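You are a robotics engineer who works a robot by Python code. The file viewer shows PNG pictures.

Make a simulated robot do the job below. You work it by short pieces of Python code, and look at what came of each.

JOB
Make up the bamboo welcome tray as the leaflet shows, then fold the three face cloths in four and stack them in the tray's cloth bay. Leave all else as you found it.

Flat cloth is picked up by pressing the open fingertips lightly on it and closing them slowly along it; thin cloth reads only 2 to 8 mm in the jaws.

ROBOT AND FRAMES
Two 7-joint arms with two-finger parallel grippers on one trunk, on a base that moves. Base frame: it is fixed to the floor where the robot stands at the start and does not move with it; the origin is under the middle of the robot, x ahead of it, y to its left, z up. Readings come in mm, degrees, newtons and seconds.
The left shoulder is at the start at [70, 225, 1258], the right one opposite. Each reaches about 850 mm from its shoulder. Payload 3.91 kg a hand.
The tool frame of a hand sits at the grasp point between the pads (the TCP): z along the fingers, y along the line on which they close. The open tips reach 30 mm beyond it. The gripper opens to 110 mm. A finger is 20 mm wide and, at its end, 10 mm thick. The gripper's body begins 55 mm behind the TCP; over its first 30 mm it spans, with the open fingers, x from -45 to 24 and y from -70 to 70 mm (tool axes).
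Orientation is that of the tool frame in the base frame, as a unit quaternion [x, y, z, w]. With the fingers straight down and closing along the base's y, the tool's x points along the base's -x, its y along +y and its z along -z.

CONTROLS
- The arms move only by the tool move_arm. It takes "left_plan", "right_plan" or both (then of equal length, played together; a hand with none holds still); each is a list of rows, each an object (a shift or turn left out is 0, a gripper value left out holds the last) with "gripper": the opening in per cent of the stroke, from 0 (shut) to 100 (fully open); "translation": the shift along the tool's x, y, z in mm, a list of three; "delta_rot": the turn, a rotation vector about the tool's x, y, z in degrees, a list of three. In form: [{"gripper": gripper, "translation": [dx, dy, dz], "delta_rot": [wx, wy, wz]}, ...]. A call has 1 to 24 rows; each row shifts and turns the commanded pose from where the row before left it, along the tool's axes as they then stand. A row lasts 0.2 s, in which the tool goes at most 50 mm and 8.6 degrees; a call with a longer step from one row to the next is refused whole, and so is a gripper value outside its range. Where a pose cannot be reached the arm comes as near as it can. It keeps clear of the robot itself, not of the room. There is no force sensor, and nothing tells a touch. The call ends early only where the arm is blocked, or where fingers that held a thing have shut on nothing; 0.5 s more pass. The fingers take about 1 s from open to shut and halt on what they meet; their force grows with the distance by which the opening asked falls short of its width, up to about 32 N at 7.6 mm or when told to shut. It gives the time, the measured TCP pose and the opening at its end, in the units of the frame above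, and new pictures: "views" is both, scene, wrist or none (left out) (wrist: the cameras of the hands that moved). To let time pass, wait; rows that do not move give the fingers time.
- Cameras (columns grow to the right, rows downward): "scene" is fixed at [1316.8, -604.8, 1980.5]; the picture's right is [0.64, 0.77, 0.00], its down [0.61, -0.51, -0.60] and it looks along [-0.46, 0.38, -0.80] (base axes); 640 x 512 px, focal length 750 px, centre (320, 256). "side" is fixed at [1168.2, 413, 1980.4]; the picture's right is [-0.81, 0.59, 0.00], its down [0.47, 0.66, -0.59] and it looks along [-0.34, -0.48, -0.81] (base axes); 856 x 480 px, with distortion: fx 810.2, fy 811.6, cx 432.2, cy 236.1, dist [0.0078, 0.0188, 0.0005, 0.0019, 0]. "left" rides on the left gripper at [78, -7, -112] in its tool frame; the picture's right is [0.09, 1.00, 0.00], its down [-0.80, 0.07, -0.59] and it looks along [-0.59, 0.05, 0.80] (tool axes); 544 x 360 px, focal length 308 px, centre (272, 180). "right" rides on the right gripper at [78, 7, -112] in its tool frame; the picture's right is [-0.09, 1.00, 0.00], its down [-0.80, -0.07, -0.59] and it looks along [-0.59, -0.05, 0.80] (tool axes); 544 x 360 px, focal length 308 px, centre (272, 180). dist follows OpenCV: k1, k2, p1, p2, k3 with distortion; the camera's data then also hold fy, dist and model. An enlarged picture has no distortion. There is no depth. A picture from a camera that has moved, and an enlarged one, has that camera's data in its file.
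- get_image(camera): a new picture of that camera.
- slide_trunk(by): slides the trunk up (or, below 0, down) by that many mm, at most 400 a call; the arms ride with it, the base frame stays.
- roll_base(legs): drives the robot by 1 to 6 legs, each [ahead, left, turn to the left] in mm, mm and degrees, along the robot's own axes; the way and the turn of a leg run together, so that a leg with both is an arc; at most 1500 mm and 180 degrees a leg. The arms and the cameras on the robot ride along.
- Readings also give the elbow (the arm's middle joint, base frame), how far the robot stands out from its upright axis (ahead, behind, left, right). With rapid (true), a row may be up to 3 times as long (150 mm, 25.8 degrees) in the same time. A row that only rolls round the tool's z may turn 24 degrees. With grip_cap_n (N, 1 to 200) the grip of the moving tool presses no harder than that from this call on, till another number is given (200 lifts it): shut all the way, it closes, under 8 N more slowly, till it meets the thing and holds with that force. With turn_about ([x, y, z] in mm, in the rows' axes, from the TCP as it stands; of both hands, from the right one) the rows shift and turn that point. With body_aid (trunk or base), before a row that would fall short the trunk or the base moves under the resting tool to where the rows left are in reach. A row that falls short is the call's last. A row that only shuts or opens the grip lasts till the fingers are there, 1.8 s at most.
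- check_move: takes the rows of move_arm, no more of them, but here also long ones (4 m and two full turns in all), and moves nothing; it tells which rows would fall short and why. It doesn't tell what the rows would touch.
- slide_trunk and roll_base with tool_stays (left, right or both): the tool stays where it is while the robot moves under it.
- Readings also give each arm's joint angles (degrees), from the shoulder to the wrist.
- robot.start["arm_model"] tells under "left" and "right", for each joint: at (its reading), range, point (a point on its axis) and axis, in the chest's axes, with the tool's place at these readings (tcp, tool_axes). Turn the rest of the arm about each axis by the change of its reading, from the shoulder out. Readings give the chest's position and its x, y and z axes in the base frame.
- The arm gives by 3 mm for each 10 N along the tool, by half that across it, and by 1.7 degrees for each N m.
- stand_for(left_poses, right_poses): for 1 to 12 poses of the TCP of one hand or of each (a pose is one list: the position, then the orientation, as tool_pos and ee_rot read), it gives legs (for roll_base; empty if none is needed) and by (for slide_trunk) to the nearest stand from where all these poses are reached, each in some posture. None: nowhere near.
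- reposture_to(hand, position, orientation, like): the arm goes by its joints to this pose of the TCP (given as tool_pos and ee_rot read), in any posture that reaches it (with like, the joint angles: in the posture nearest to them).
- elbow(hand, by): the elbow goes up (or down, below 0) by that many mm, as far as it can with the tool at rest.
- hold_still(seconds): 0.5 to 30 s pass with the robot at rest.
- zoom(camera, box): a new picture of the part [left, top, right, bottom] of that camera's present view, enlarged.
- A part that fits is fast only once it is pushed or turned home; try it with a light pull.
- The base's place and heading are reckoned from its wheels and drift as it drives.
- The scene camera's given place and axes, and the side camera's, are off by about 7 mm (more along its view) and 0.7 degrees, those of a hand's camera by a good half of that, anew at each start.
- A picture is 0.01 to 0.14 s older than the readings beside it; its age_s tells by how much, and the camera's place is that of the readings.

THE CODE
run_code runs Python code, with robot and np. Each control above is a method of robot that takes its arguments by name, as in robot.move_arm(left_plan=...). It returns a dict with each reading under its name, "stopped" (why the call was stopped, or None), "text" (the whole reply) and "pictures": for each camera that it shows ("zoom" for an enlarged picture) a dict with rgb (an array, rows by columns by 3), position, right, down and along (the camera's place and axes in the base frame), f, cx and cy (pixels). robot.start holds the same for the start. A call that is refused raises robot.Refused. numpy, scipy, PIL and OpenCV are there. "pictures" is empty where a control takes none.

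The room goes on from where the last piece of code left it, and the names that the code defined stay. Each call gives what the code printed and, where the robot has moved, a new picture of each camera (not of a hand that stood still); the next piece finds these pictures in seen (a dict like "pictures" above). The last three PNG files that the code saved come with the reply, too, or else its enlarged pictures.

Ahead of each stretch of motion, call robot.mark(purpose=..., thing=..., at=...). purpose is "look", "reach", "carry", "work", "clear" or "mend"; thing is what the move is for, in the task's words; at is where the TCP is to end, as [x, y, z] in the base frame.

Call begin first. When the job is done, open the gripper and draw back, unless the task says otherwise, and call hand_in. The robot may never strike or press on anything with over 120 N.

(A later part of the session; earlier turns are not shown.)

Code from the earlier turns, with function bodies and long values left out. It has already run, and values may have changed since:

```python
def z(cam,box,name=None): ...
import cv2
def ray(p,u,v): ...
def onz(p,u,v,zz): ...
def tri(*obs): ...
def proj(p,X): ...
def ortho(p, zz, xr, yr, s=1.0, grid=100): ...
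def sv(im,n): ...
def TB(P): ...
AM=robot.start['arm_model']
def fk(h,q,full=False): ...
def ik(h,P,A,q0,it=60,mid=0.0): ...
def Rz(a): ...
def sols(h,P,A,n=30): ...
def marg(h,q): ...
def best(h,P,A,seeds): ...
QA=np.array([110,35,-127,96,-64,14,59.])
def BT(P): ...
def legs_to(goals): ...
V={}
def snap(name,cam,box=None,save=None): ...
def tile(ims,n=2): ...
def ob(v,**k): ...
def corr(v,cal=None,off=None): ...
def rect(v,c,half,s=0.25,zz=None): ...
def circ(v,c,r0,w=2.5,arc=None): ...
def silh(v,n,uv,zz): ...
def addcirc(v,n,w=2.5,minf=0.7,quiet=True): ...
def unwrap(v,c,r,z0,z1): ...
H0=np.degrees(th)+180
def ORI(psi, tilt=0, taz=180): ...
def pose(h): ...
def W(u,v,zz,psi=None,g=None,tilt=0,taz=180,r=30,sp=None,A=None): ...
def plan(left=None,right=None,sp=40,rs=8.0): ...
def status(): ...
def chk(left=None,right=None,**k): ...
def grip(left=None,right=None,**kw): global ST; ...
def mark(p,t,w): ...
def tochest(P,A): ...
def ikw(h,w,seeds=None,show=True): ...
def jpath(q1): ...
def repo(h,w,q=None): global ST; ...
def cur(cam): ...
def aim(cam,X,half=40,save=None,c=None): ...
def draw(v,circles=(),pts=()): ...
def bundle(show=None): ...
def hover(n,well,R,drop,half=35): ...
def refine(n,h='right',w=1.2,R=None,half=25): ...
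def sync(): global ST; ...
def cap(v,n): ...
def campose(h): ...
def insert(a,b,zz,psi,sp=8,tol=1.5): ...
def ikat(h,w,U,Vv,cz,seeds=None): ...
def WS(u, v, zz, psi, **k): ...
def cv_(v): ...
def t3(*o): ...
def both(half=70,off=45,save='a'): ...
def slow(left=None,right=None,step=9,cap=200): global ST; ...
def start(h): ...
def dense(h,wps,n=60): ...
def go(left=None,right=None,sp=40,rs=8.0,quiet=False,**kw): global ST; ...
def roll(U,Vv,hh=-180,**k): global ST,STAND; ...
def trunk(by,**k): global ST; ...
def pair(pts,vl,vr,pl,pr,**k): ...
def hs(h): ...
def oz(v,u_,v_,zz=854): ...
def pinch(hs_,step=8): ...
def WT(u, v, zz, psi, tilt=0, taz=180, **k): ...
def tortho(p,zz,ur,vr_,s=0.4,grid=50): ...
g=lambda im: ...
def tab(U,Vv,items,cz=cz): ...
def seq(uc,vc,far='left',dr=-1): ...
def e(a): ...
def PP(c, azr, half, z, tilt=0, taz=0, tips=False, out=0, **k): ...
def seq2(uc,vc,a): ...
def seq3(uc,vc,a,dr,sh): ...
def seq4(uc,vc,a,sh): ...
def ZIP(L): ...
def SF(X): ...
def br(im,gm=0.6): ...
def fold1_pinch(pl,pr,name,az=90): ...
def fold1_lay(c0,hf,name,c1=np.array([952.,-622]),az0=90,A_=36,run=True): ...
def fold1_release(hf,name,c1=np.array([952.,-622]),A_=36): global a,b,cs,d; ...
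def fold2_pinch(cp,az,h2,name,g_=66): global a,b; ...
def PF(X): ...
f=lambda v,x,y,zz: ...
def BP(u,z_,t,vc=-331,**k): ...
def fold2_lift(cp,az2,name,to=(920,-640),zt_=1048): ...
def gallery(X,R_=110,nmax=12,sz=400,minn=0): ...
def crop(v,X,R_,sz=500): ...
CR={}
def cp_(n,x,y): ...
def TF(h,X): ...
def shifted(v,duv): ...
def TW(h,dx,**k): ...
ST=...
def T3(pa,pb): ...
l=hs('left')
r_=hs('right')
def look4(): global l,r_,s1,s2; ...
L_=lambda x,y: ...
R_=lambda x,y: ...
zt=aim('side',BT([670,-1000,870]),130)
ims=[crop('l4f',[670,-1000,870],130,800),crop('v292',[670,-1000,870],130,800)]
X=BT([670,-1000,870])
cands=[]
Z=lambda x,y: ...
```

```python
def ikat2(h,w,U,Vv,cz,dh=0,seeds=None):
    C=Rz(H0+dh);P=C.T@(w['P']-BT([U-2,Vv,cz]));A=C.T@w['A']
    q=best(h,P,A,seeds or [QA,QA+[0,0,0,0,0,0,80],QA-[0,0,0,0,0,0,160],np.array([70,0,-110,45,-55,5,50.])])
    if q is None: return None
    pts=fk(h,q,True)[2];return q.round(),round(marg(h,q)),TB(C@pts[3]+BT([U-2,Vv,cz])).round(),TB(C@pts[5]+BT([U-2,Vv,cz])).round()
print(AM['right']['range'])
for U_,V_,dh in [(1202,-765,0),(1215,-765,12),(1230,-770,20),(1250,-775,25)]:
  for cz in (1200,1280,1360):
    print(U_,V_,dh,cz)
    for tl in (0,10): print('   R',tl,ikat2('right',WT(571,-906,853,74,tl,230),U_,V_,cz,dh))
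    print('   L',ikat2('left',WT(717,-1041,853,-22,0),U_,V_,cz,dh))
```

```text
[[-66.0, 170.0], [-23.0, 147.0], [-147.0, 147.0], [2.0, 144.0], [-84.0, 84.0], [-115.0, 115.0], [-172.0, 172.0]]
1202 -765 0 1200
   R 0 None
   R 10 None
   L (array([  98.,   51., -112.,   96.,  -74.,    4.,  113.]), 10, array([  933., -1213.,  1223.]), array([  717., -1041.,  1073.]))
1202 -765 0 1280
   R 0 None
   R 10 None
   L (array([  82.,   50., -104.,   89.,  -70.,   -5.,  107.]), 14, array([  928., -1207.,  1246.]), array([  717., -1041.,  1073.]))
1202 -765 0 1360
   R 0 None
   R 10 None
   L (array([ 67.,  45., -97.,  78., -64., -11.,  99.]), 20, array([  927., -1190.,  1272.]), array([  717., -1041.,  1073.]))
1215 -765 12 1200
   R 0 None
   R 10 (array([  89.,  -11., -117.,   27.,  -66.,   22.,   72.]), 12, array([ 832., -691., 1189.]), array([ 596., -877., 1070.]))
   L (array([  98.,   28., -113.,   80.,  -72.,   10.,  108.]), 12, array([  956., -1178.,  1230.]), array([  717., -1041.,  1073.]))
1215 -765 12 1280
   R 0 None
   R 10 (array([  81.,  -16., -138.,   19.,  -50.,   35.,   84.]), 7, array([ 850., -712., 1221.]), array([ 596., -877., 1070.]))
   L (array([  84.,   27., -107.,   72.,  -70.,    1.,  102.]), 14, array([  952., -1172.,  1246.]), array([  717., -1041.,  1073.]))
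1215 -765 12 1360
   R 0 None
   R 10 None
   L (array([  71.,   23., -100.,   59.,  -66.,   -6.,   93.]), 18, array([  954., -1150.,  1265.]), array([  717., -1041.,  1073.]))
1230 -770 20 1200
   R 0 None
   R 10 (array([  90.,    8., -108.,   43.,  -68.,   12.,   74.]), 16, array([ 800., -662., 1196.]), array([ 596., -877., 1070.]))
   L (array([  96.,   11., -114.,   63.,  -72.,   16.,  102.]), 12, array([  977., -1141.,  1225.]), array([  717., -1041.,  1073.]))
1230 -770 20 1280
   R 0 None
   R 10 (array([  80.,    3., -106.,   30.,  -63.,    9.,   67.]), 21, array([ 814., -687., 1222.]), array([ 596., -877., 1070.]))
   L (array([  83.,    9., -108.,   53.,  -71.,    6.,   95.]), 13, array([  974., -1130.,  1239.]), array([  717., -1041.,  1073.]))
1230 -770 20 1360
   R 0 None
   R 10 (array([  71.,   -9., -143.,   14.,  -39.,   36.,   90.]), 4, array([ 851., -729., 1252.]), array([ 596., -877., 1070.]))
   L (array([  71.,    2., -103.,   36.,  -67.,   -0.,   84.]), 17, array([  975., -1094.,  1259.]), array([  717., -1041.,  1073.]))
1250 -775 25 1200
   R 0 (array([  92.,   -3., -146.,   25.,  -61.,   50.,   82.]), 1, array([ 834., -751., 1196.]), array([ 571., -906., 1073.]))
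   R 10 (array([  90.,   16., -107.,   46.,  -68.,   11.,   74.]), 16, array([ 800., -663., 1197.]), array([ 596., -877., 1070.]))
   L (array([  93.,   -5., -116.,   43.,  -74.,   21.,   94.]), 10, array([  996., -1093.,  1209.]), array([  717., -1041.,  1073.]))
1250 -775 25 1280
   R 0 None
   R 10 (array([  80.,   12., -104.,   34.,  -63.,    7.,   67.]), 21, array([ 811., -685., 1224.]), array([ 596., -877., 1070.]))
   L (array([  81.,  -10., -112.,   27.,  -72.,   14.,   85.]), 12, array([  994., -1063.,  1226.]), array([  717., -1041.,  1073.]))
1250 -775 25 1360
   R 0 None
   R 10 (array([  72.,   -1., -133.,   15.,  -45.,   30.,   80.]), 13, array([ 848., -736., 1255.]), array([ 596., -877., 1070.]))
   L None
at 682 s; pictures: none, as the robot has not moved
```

```python
for U_,V_,dh in [(1202,-760,0),(1215,-760,10),(1235,-760,15),(1250,-760,20)]:
  for cz in (1200,1260,1320):
    print(U_,V_,dh,cz)
    for ps,tl in ((70,22),(60,28)): print('   R',ps,tl,ikat2('right',WT(571,-906,855,ps,tl,ps+180),U_,V_,cz,dh))
    print('   L',ikat2('left',WT(717,-1041,853,-22,0),U_,V_,cz,dh))
X=BT([1250,-700,150]);sv(gallery([1250,-700,200],R_=450,nmax=12),'a')
p=robot.get_image(camera='side')['pictures']['side'];sv(p['rgb'],'b')
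```

```text
1202 -760 0 1200
   R 70 22 (array([  88.,  -18., -117.,   27.,  -52.,   29.,   78.]), 5, array([ 856., -648., 1181.]), array([ 599., -829., 1059.]))
   R 60 28 (array([ 82.,  -6., -96.,  43., -54.,   4.,  80.]), 17, array([ 841., -587., 1160.]), array([ 623., -816., 1049.]))
   L (array([  98.,   52., -112.,   96.,  -75.,    4.,  112.]), 9, array([  935., -1210.,  1222.]), array([  717., -1041.,  1073.]))
1202 -760 0 1260
   R 70 22 (array([  81.,  -23., -133.,   20.,  -39.,   36.,   88.]), 0, array([ 869., -665., 1204.]), array([ 599., -829., 1059.]))
   R 60 28 (array([ 75., -10., -97.,  34., -49.,   3.,  74.]), 13, array([ 852., -606., 1186.]), array([ 623., -816., 1049.]))
   L (array([  86.,   51., -106.,   91.,  -71.,   -3.,  108.]), 13, array([  931., -1206.,  1240.]), array([  717., -1041.,  1073.]))
1202 -760 0 1320
   R 70 22 None
   R 60 28 (array([  70.,  -19., -114.,   17.,  -39.,   17.,   79.]), 4, array([ 876., -652., 1221.]), array([ 623., -817., 1049.]))
   L (array([  74.,   48., -100.,   84.,  -67.,   -8.,  103.]), 17, array([  929., -1197.,  1259.]), array([  717., -1041.,  1073.]))
1215 -760 10 1200
   R 70 22 (array([  86.,    3., -101.,   44.,  -58.,   12.,   75.]), 26, array([ 815., -607., 1177.]), array([ 599., -828., 1059.]))
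   R 60 28 (array([ 82.,  12., -93.,  57., -54.,  -1.,  84.]), 30, array([ 812., -562., 1158.]), array([ 623., -817., 1049.]))
   L (array([  98.,   32., -113.,   82.,  -72.,    9.,  108.]), 12, array([  954., -1181.,  1229.]), array([  717., -1041.,  1073.]))
1215 -760 10 1260
   R 70 22 (array([  79.,   -1., -101.,   35.,  -55.,   11.,   69.]), 22, array([ 824., -626., 1201.]), array([ 599., -828., 1059.]))
   R 60 28 (array([ 74.,   9., -90.,  50., -50.,  -5.,  76.]), 32, array([ 822., -574., 1177.]), array([ 623., -817., 1049.]))
   L (array([  87.,   31., -108.,   77.,  -70.,    2.,  104.]), 14, array([  950., -1177.,  1242.]), array([  717., -1041.,  1073.]))
1215 -760 10 1320
   R 70 22 (array([  73.,   -9., -114.,   20.,  -46.,   21.,   72.]), 14, array([ 846., -665., 1230.]), array([ 599., -829., 1059.]))
   R 60 28 (array([ 68.,   4., -90.,  39., -45.,  -3.,  69.]), 27, array([ 835., -599., 1207.]), array([ 623., -817., 1049.]))
   L (array([  77.,   29., -103.,   69.,  -68.,   -3.,   98.]), 16, array([  950., -1166.,  1256.]), array([  717., -1041.,  1073.]))
1235 -760 15 1200
   R 70 22 (array([  86.,   10., -100.,   45.,  -58.,   12.,   74.]), 26, array([ 816., -608., 1178.]), array([ 599., -828., 1059.]))
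   R 60 28 (array([ 82.,  18., -93.,  58., -53.,  -1.,  84.]), 31, array([ 814., -564., 1159.]), array([ 623., -817., 1049.]))
   L (array([  97.,   20., -114.,   69.,  -72.,   14.,  103.]), 12, array([  972., -1150.,  1226.]), array([  717., -1041.,  1073.]))
1235 -760 15 1260
   R 70 22 (array([  79.,    6., -100.,   37.,  -54.,   11.,   69.]), 29, array([ 824., -626., 1202.]), array([ 599., -828., 1059.]))
   R 60 28 (array([ 75.,  15., -92.,  52., -49.,  -2.,  79.]), 35, array([ 821., -576., 1185.]), array([ 623., -817., 1049.]))
   L (array([  87.,   19., -109.,   63.,  -71.,    7.,   99.]), 13, array([  968., -1145.,  1239.]), array([  717., -1041.,  1073.]))
1235 -760 15 1320
   R 70 22 (array([  73.,   -3., -107.,   21.,  -48.,   18.,   68.]), 19, array([ 845., -666., 1229.]), array([ 599., -829., 1059.]))
   R 60 28 (array([ 69.,  10., -93.,  41., -43.,  -1.,  73.]), 33, array([ 833., -600., 1214.]), array([ 623., -817., 1049.]))
   L (array([  77.,   16., -104.,   53.,  -69.,    1.,   92.]), 15, array([  968., -1130.,  1251.]), array([  717., -1041.,  1073.]))
1250 -760 20 1200
   R 70 22 (array([ 86.,  18., -99.,  49., -58.,  11.,  75.]), 26, array([ 812., -604., 1178.]), array([ 599., -829., 1059.]))
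   R 60 28 (array([ 82.,  25., -93.,  61., -53.,  -1.,  85.]), 31, array([ 812., -562., 1160.]), array([ 623., -817., 1049.]))
   L (array([  95.,    7., -115.,   54.,  -73.,   18.,   97.]), 11, array([  988., -1114.,  1218.]), array([  717., -1041.,  1073.]))
1250 -760 20 1260
   R 70 22 (array([ 79.,  14., -98.,  41., -54.,   9.,  70.]), 30, array([ 819., -620., 1203.]), array([ 599., -829., 1059.]))
   R 60 28 (array([ 75.,  23., -92.,  55., -48.,  -2.,  79.]), 36, array([ 818., -575., 1187.]), array([ 623., -817., 1049.]))
   L (array([  85.,    5., -110.,   46.,  -72.,   11.,   92.]), 12, array([  985., -1104.,  1230.]), array([  717., -1041.,  1073.]))
1250 -760 20 1320
   R 70 22 (array([  73.,    7., -101.,   28.,  -49.,   14.,   66.]), 26, array([ 835., -653., 1230.]), array([ 600., -828., 1059.]))
   R 60 28 (array([ 69.,  18., -92.,  45., -43.,  -1.,  74.]), 41, array([ 829., -597., 1215.]), array([ 623., -817., 1049.]))
   L (array([  76.,    0., -107.,   33.,  -69.,    7.,   84.]), 15, array([  985., -1078.,  1245.]), array([  717., -1041.,  1073.]))
at 682 s; pictures: a.png, b.png
```

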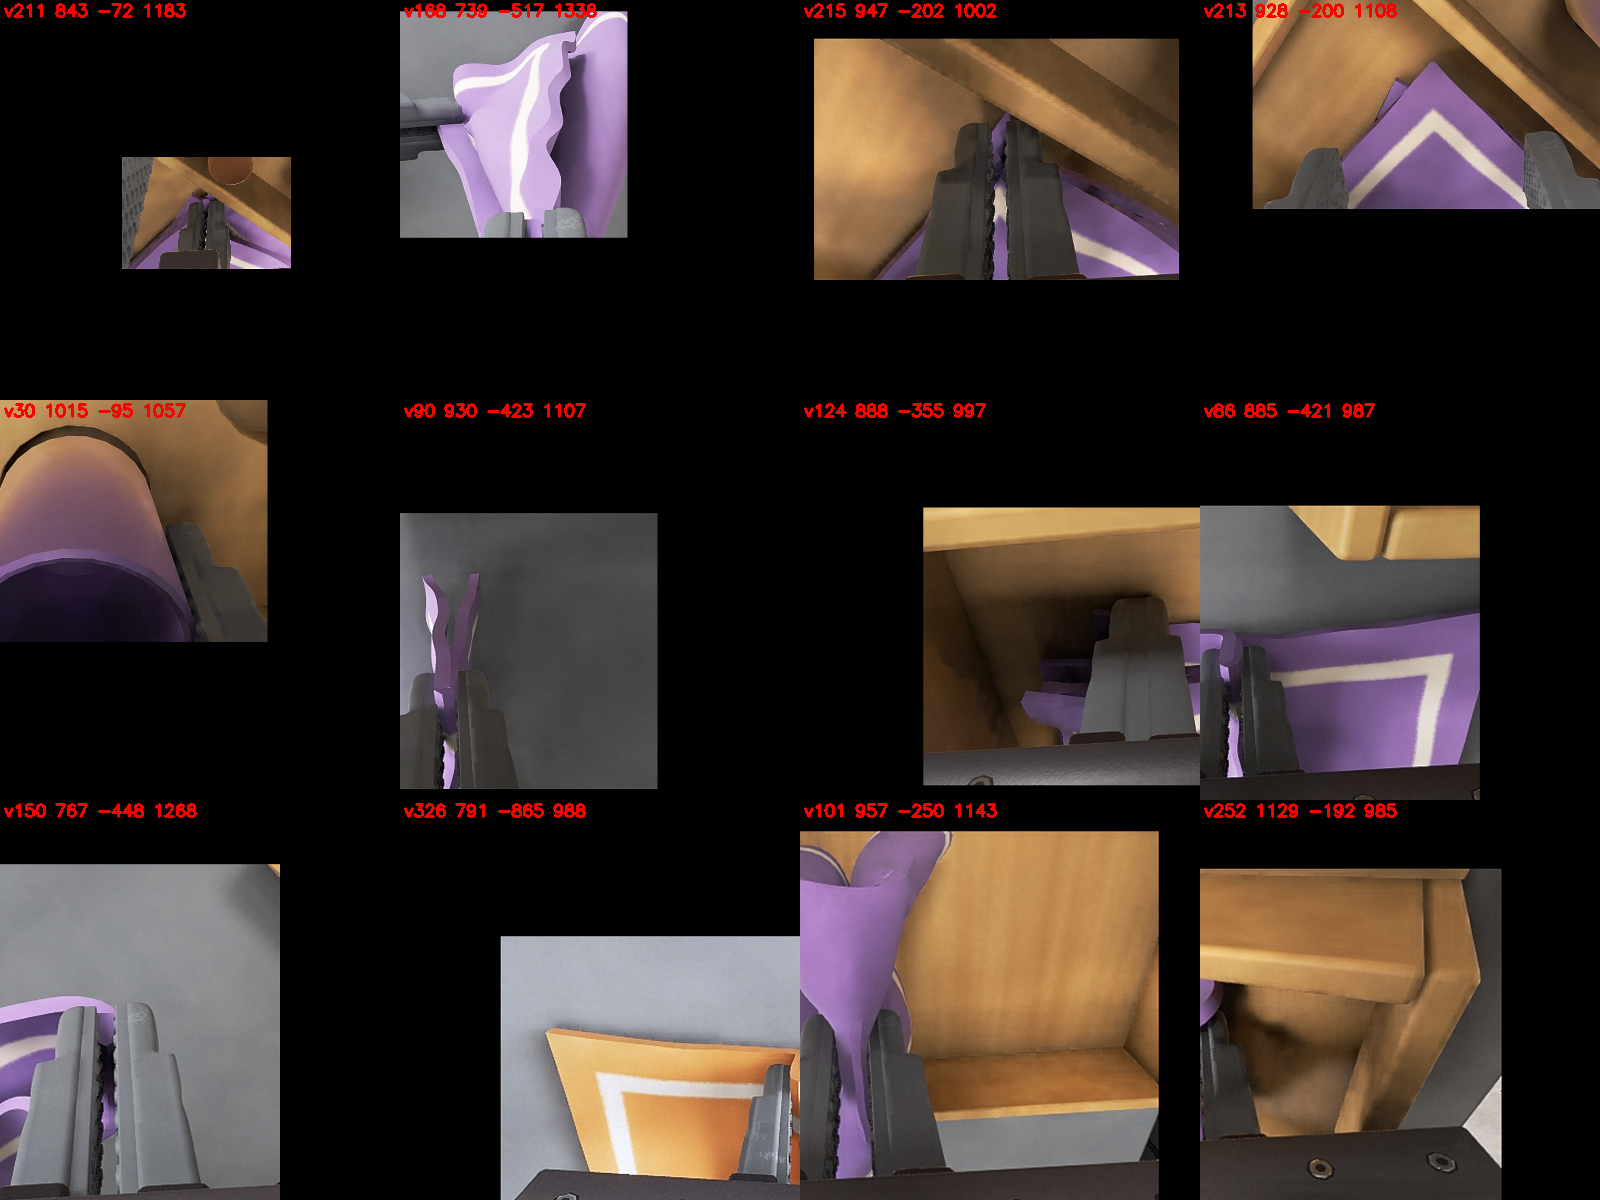

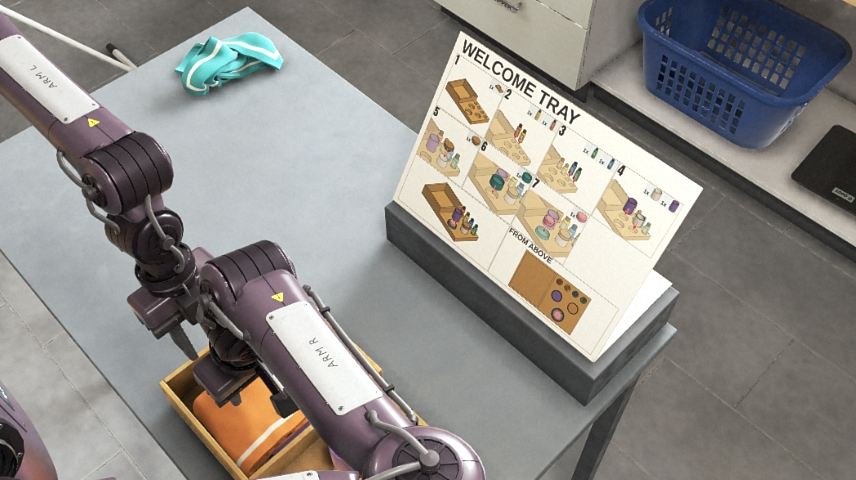

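```python
print(t3(('v345',509,9),('v363',435,9)))
for zz in (200,280):
    print(zz,[ (oz('v363',*p,zz)-[1422,-330,0]).round() for p in [(400,34),(424,31),(472,2),(500,0),(540,28)]])
    print(zz,[ (oz('v362',*p,zz)-[1422,-330,0]).round() for p in [(147,33),(122,29),(90,3),(40,0),(0,30)]])
sv(cv2.resize(tile([br(V['v362']['p']['rgb'][:120]),br(V['v363']['p']['rgb'][:120]),br(V['v344']['p']['rgb'][:120]),br(V['v345']['p']['rgb'][:120])],1),None,fx=2.5,fy=2.5,interpolation=cv2.INTER_CUBIC),'a')
# stored full views that show the base or the table's left end
names=[n for n,vv in V.items() if vv['cam'] in('side','scene') and vv['p']['f']<900]
print([(n,V[n]['cam'],V[n]['stand']) for n in names])
sv(tile([br(robot.start['pictures'][c]['rgb']) for c in robot.start['pictures']]),'b')
```

```text
(array([1513.6, -521.9,  233.6]), np.float64(0.6))
200 [array([  24., -267.,  200.]), array([  94., -264.,  200.]), array([ 206., -195.,  200.]), array([ 283., -196.,  200.]), array([ 438., -285.,  200.])]
200 [array([ 10., 272., 200.]), array([ 82., 267., 200.]), array([153., 204., 200.]), array([291., 209., 200.]), array([448., 305., 200.])]
280 [array([  -7., -232.,  280.]), array([  57., -230.,  280.]), array([ 160., -166.,  280.]), array([ 230., -168.,  280.]), array([ 372., -249.,  280.])]
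280 [array([-20., 237., 280.]), array([ 46., 233., 280.]), array([112., 175., 280.]), array([237., 180., 280.]), array([382., 268., 280.])]
[('sc0', 'scene', 0), ('sd0', 'side', 0), ('tmp', 'scene', 2), ('v178', 'scene', 4), ('v179', 'side', 4), ('v190', 'scene', 4), ('v191', 'side', 4), ('v195', 'scene', 5), ('v196', 'side', 5), ('v220', 'scene', 6), ('v221', 'side', 6), ('v232', 'scene', 6), ('v233', 'side', 6), ('v315', 'scene', 9)]
at 682 s; pictures: a.png, b.png
```

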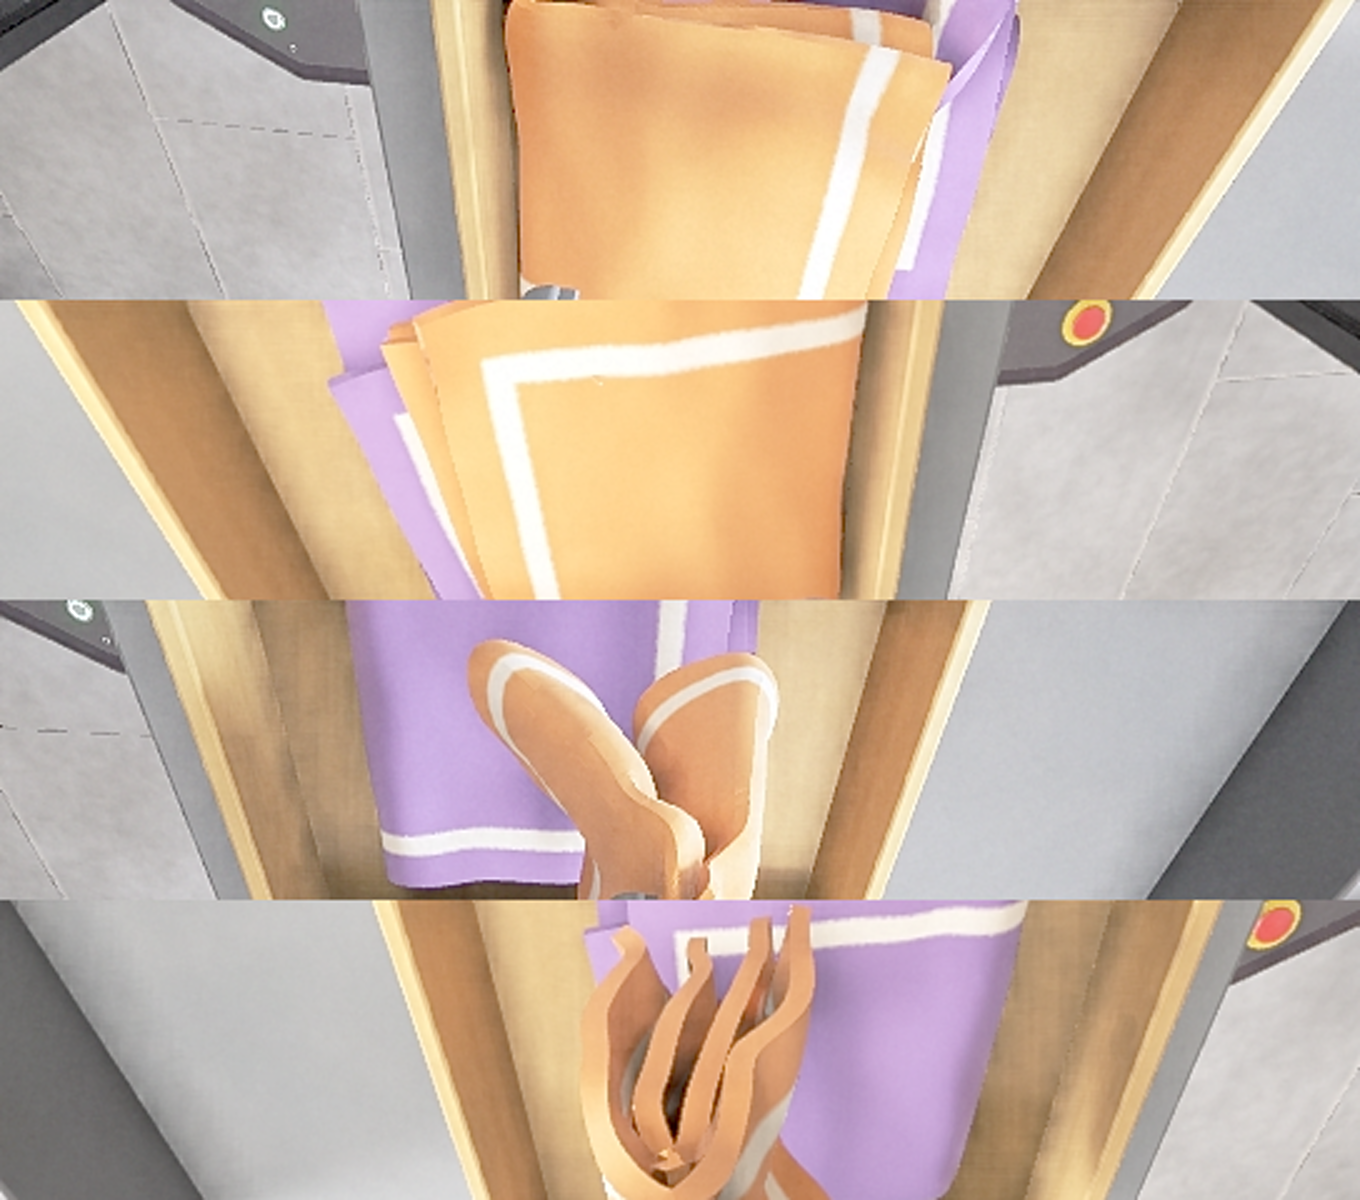

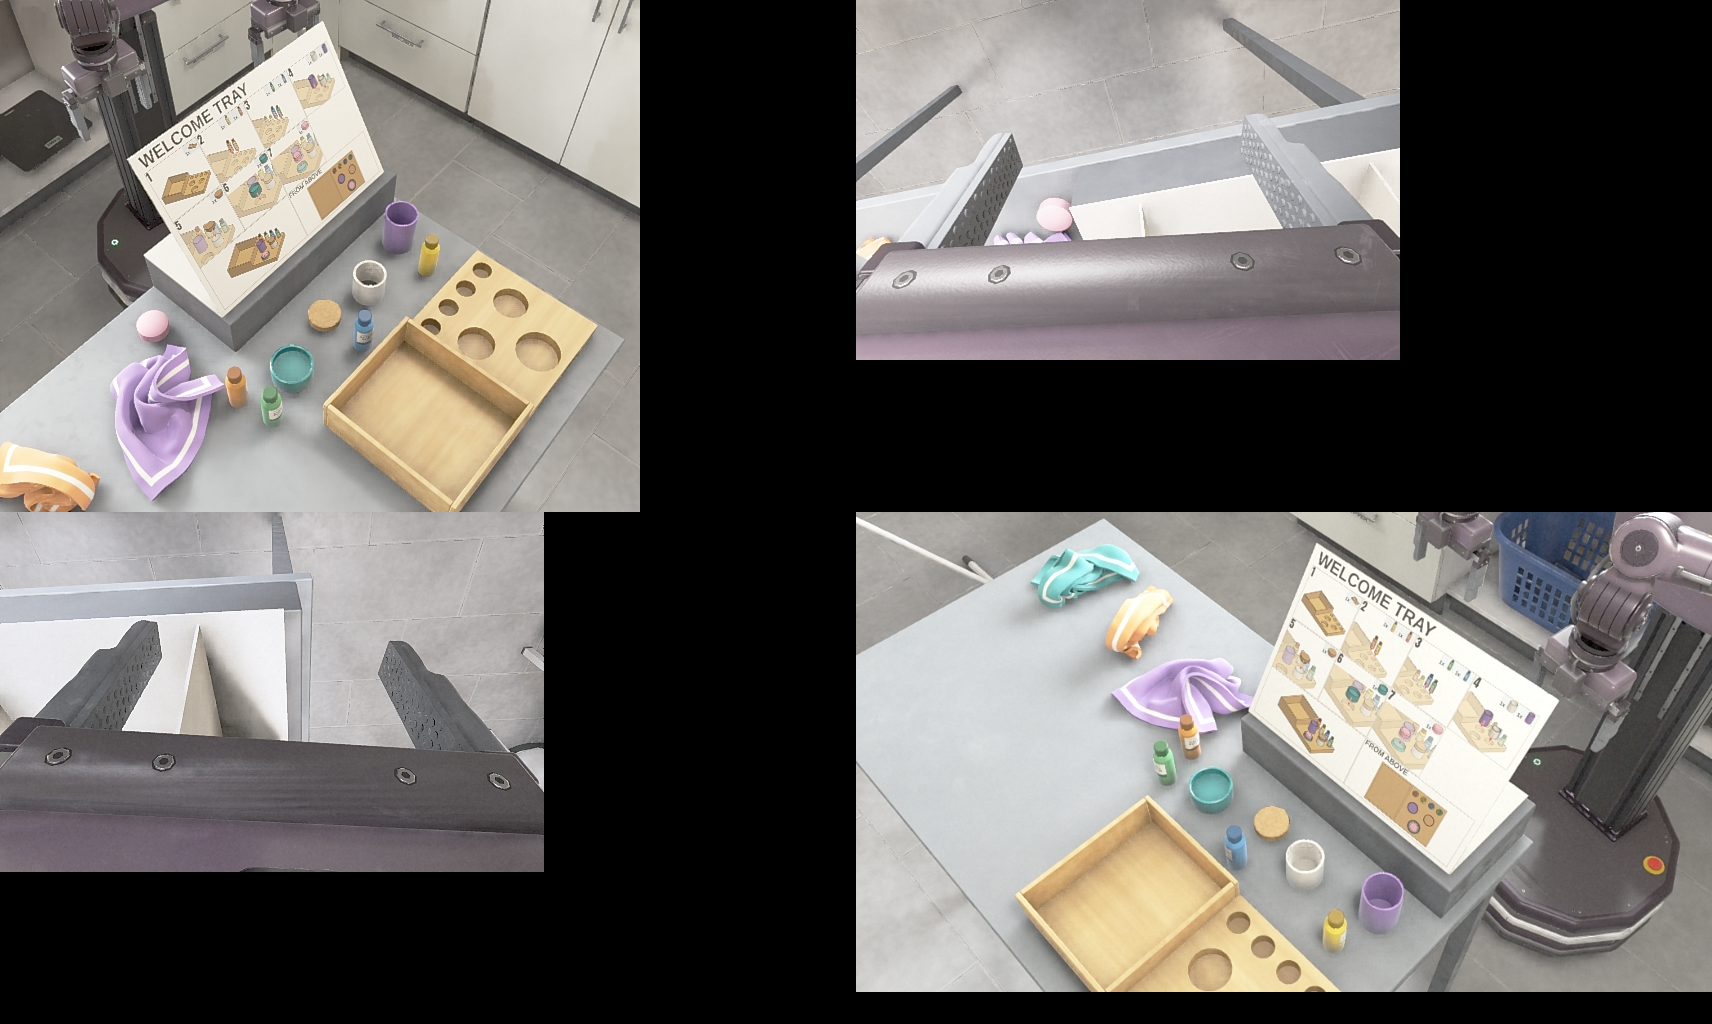

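```python
for p in [(706,283),(759,326),(789,308),(797,353)]: print(onz(cv_('sd0'),*p,228).round())
print(onz(cv_('sc0'),135,222,228).round(),onz(cv_('sc0'),155,232,228).round())
print(robot.start['stands out'],robot.start['chest position'])
# things left of the table, near the left elbow
def sees(X):
    return gallery(X,R_=450,nmax=8)
sv(tile([br(V[n]['p']['rgb']) for n in ('l4f','v341','v295','v292')]),'a')
```

```text
[ -60. -117.  228.]
[-71.  47. 228.]
[-172.   57.  228.]
[-86. 151. 228.]
[-110. -122.  228.] [-38. -97. 228.]
[480.0, 260.0, 400.0, 520.0] [4.5, -1.0, 1257.6]
at 682 s; pictures: a.png
```

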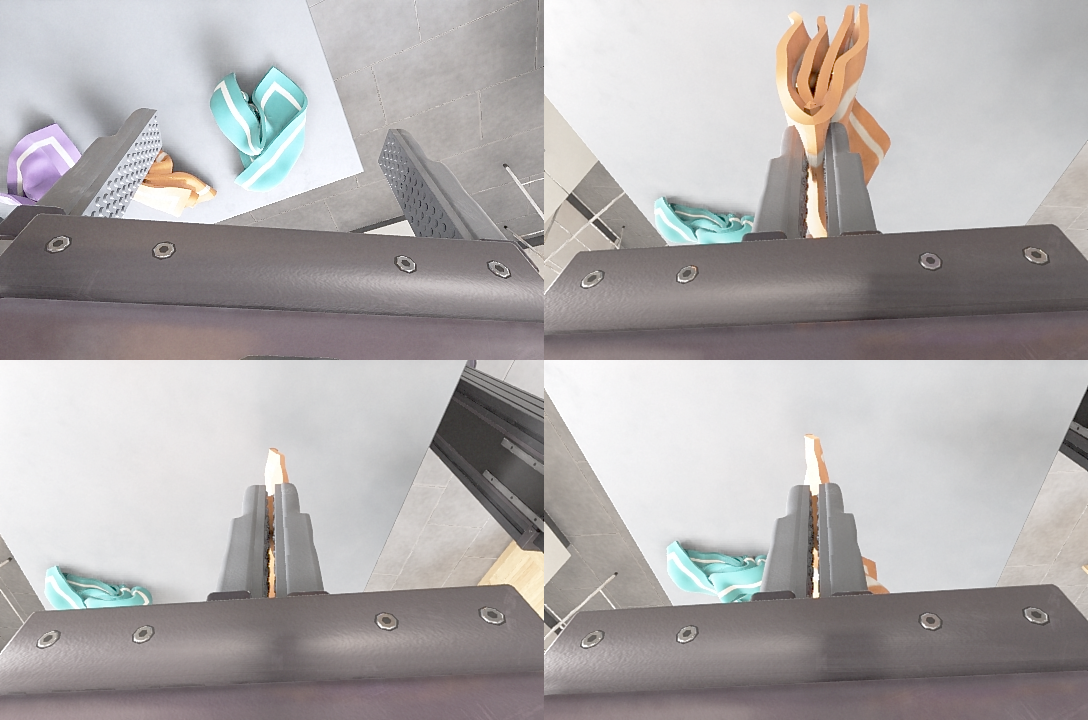

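```python
for cz in (1250,1290):
    for ps,tl in ((72,14),(70,20)): print(cz,'R',ps,tl,ikat2('right',WT(571,-905,855,ps,tl,ps+180),1240,-748,cz,18))
    print(cz,'L',ikat2('left',WT(717,-1041,853,-22,0),1240,-748,cz,18))
mark('reach','teal face cloth',BT([717,-1041,883]))
roll(1240,-748,-180+18)
status();print(ST['chest position'])
```

```text
1250 R 72 14 (array([  84.,   -5., -121.,   22.,  -56.,   30.,   76.]), 18, array([ 839., -686., 1208.]), array([ 588., -854., 1069.]))
1250 R 70 20 (array([  81.,    7., -101.,   36.,  -57.,   11.,   71.]), 27, array([ 820., -630., 1201.]), array([ 597., -834., 1062.]))
1250 L (array([  88.,   13., -110.,   56.,  -71.,   10.,   95.]), 13, array([  979., -1122.,  1233.]), array([  717., -1041.,  1073.]))
1290 R 72 14 (array([  79.,   -8., -135.,   18.,  -45.,   38.,   86.]), 12, array([ 850., -696., 1224.]), array([ 588., -854., 1068.]))
1290 R 70 20 (array([  77.,    3., -103.,   28.,  -53.,   14.,   69.]), 26, array([ 830., -650., 1218.]), array([ 597., -834., 1062.]))
1290 L (array([  82.,   11., -107.,   50.,  -70.,    6.,   91.]), 14, array([  978., -1112.,  1242.]), array([  717., -1041.,  1073.]))
base [1240.5 -751.2] -153.2 None
left [ 927.5 -904.2 1060.3] psi 288.2 tilt 10.6 w 41.0 [  88.   34. -108.  121.  -64.  -10.   84.] elb [ 1044. -1210.  1398.]
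right [ 895.6 -809.5 1060. ] psi 108.1 tilt 10.9 w 40.3 [ 78.  35. -96. 119. -72. -14.  81.] elb [ 819. -487. 1357.]
t 684.6 stopped None
[1335.8, -552.9, 1414.4]
at 685 s; pictures: scene, right, left, side
```

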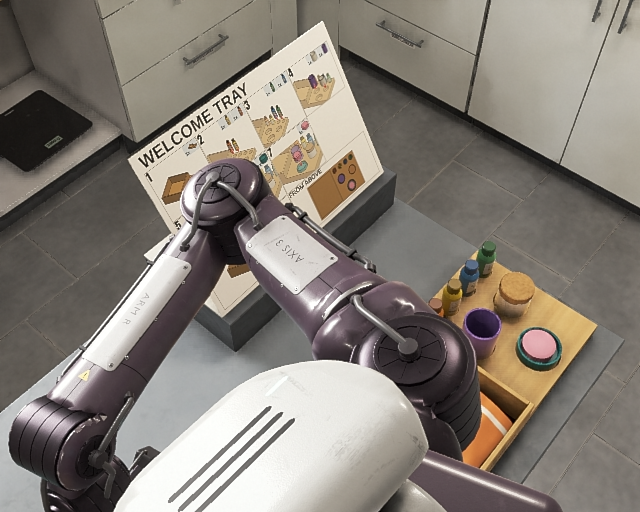

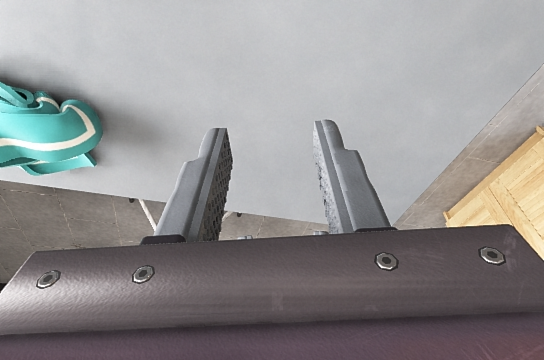

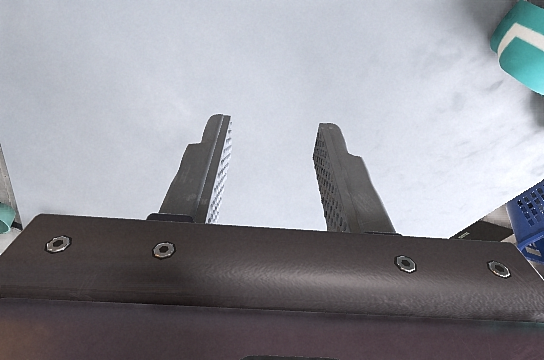

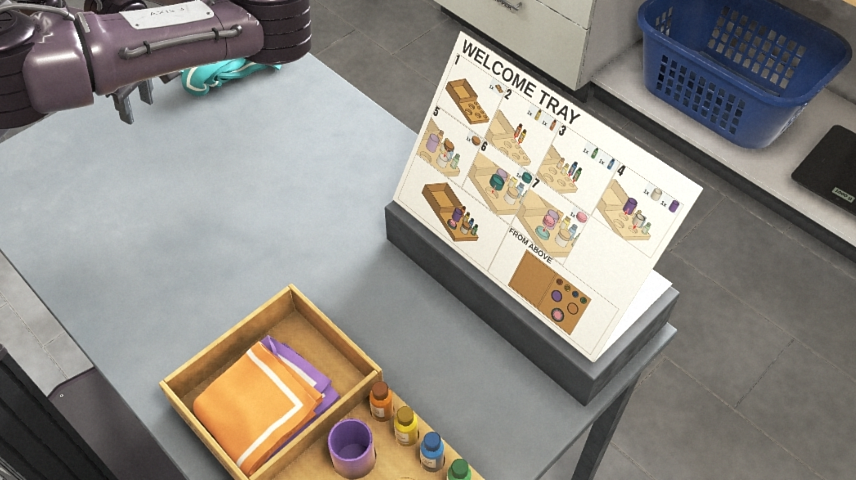

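```python
zs=aim('side',BT([1035,-330,885]),115);sv(cv2.resize(V[zs]['p']['rgb'],None,fx=1.6,fy=1.6,interpolation=cv2.INTER_CUBIC),'a')
r0=hs('right');l0=hs('left')
trunk(-140,tool_stays='both');status();print(ST['chest position'],zs,r0,l0)
Lw=[WT(800,-1010,1010,-45,4,200),WT(722,-1043,935,-22,0,g=42)]
Rw=[WT(740,-810,1015,88,16,250),WT(578,-884,925,71,17,251,g=38)]
r=chk(left=Lw,right=Rw,sp=35)
```

```text
left [ 926.2 -907.4 1060.7] psi 288.2 tilt 10.8 w 41.0 [103.  36. -93. 129. -76.  10.  94.] elb [ 1060. -1217.  1331.]
right [ 894.4 -812.5 1060.3] psi 108.1 tilt 10.9 w 40.3 [ 94.  36. -84. 127. -84.   7.  93.] elb [ 814. -487. 1296.]
t 687.3 stopped None
[1335.8, -556.6, 1274.9] v381 v382 v383
12 rows: every row is in reach
at 687 s; pictures: scene, right, left, side, a.png
```

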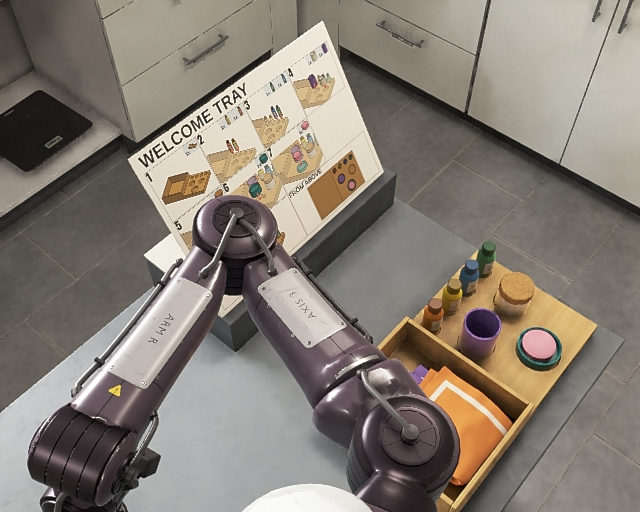

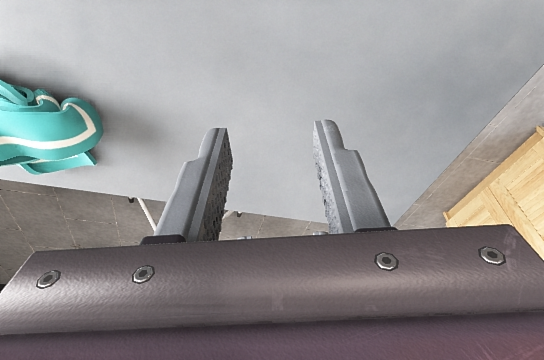

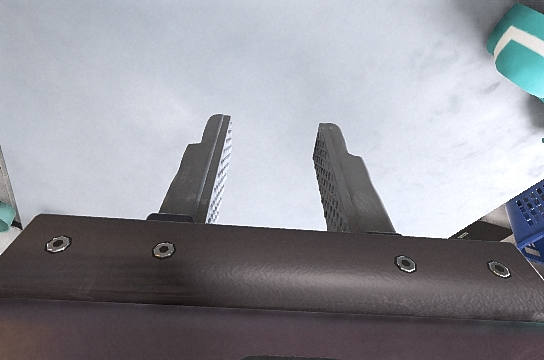

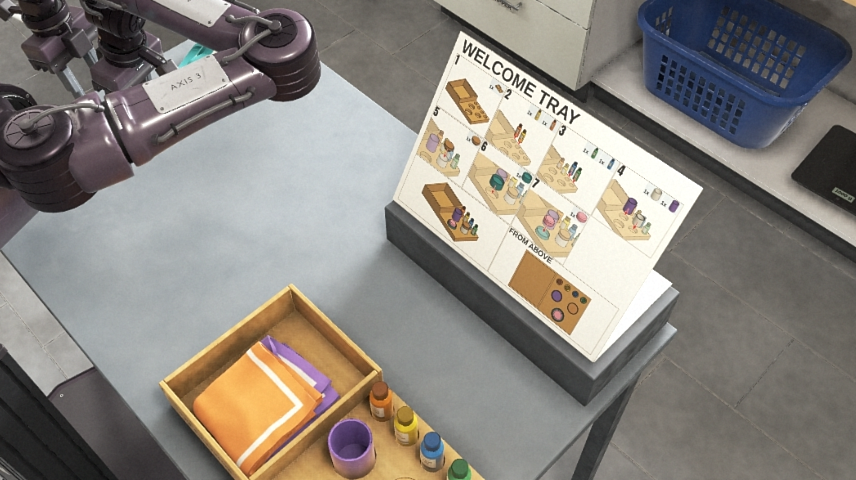

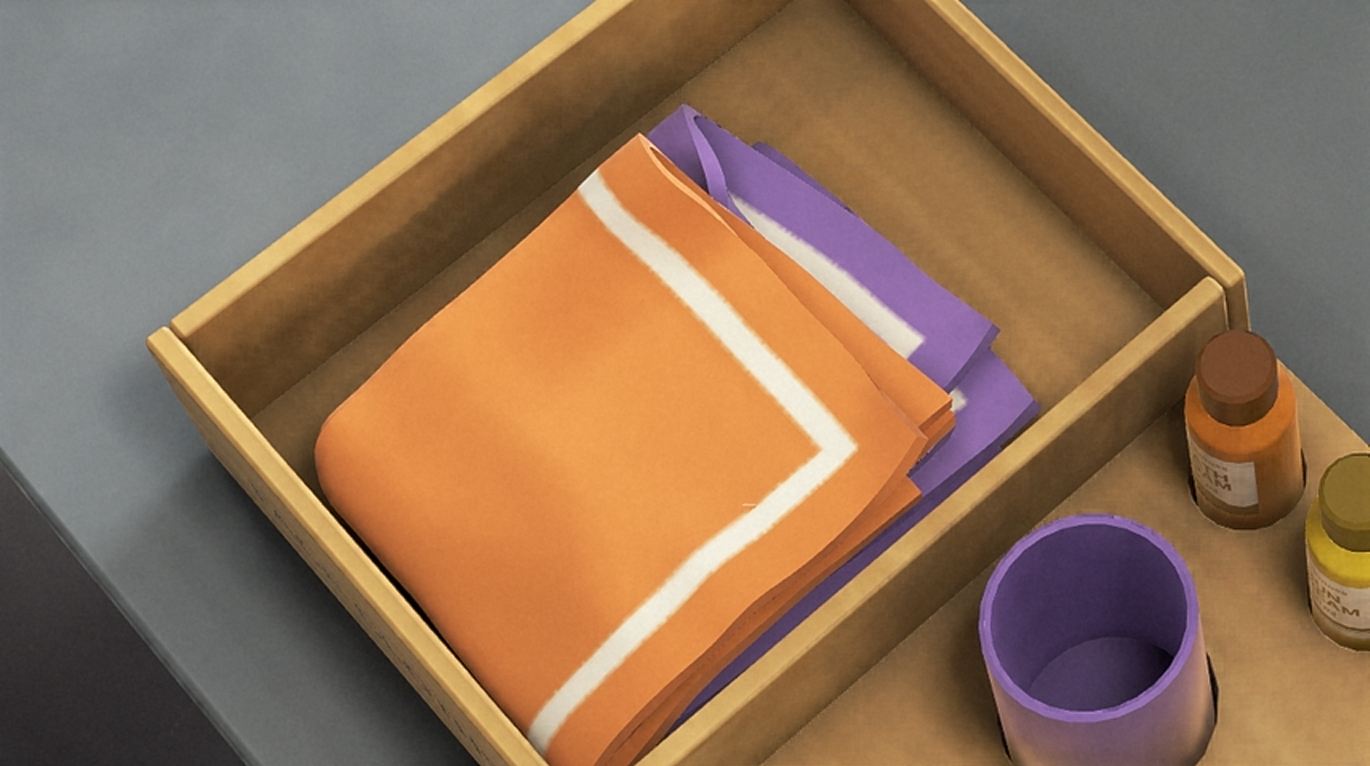

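```python
z1=aim('side',BT([985,-370,880]),55);z2=aim('side',BT([990,-275,880]),55);z3=aim('scene',BT([990,-275,880]),60)
sv(tile([br(V[n]['p']['rgb'],0.8) for n in (z1,z2,z3)]),'a');print(z1,z2,z3)
sv(tile([br(crop(n,[985,-325,878],95,520),0.8) for n in ('v349','v355','v359','v348','v354','v358','v362','v363','v361')],3),'b');print(list(CR)[-9:])
```

```text
v384 v385 v386
['v387', 'v388', 'v389', 'v390', 'v391', 'v392', 'v393', 'v394', 'v395']
at 687 s; pictures: a.png, b.png
```

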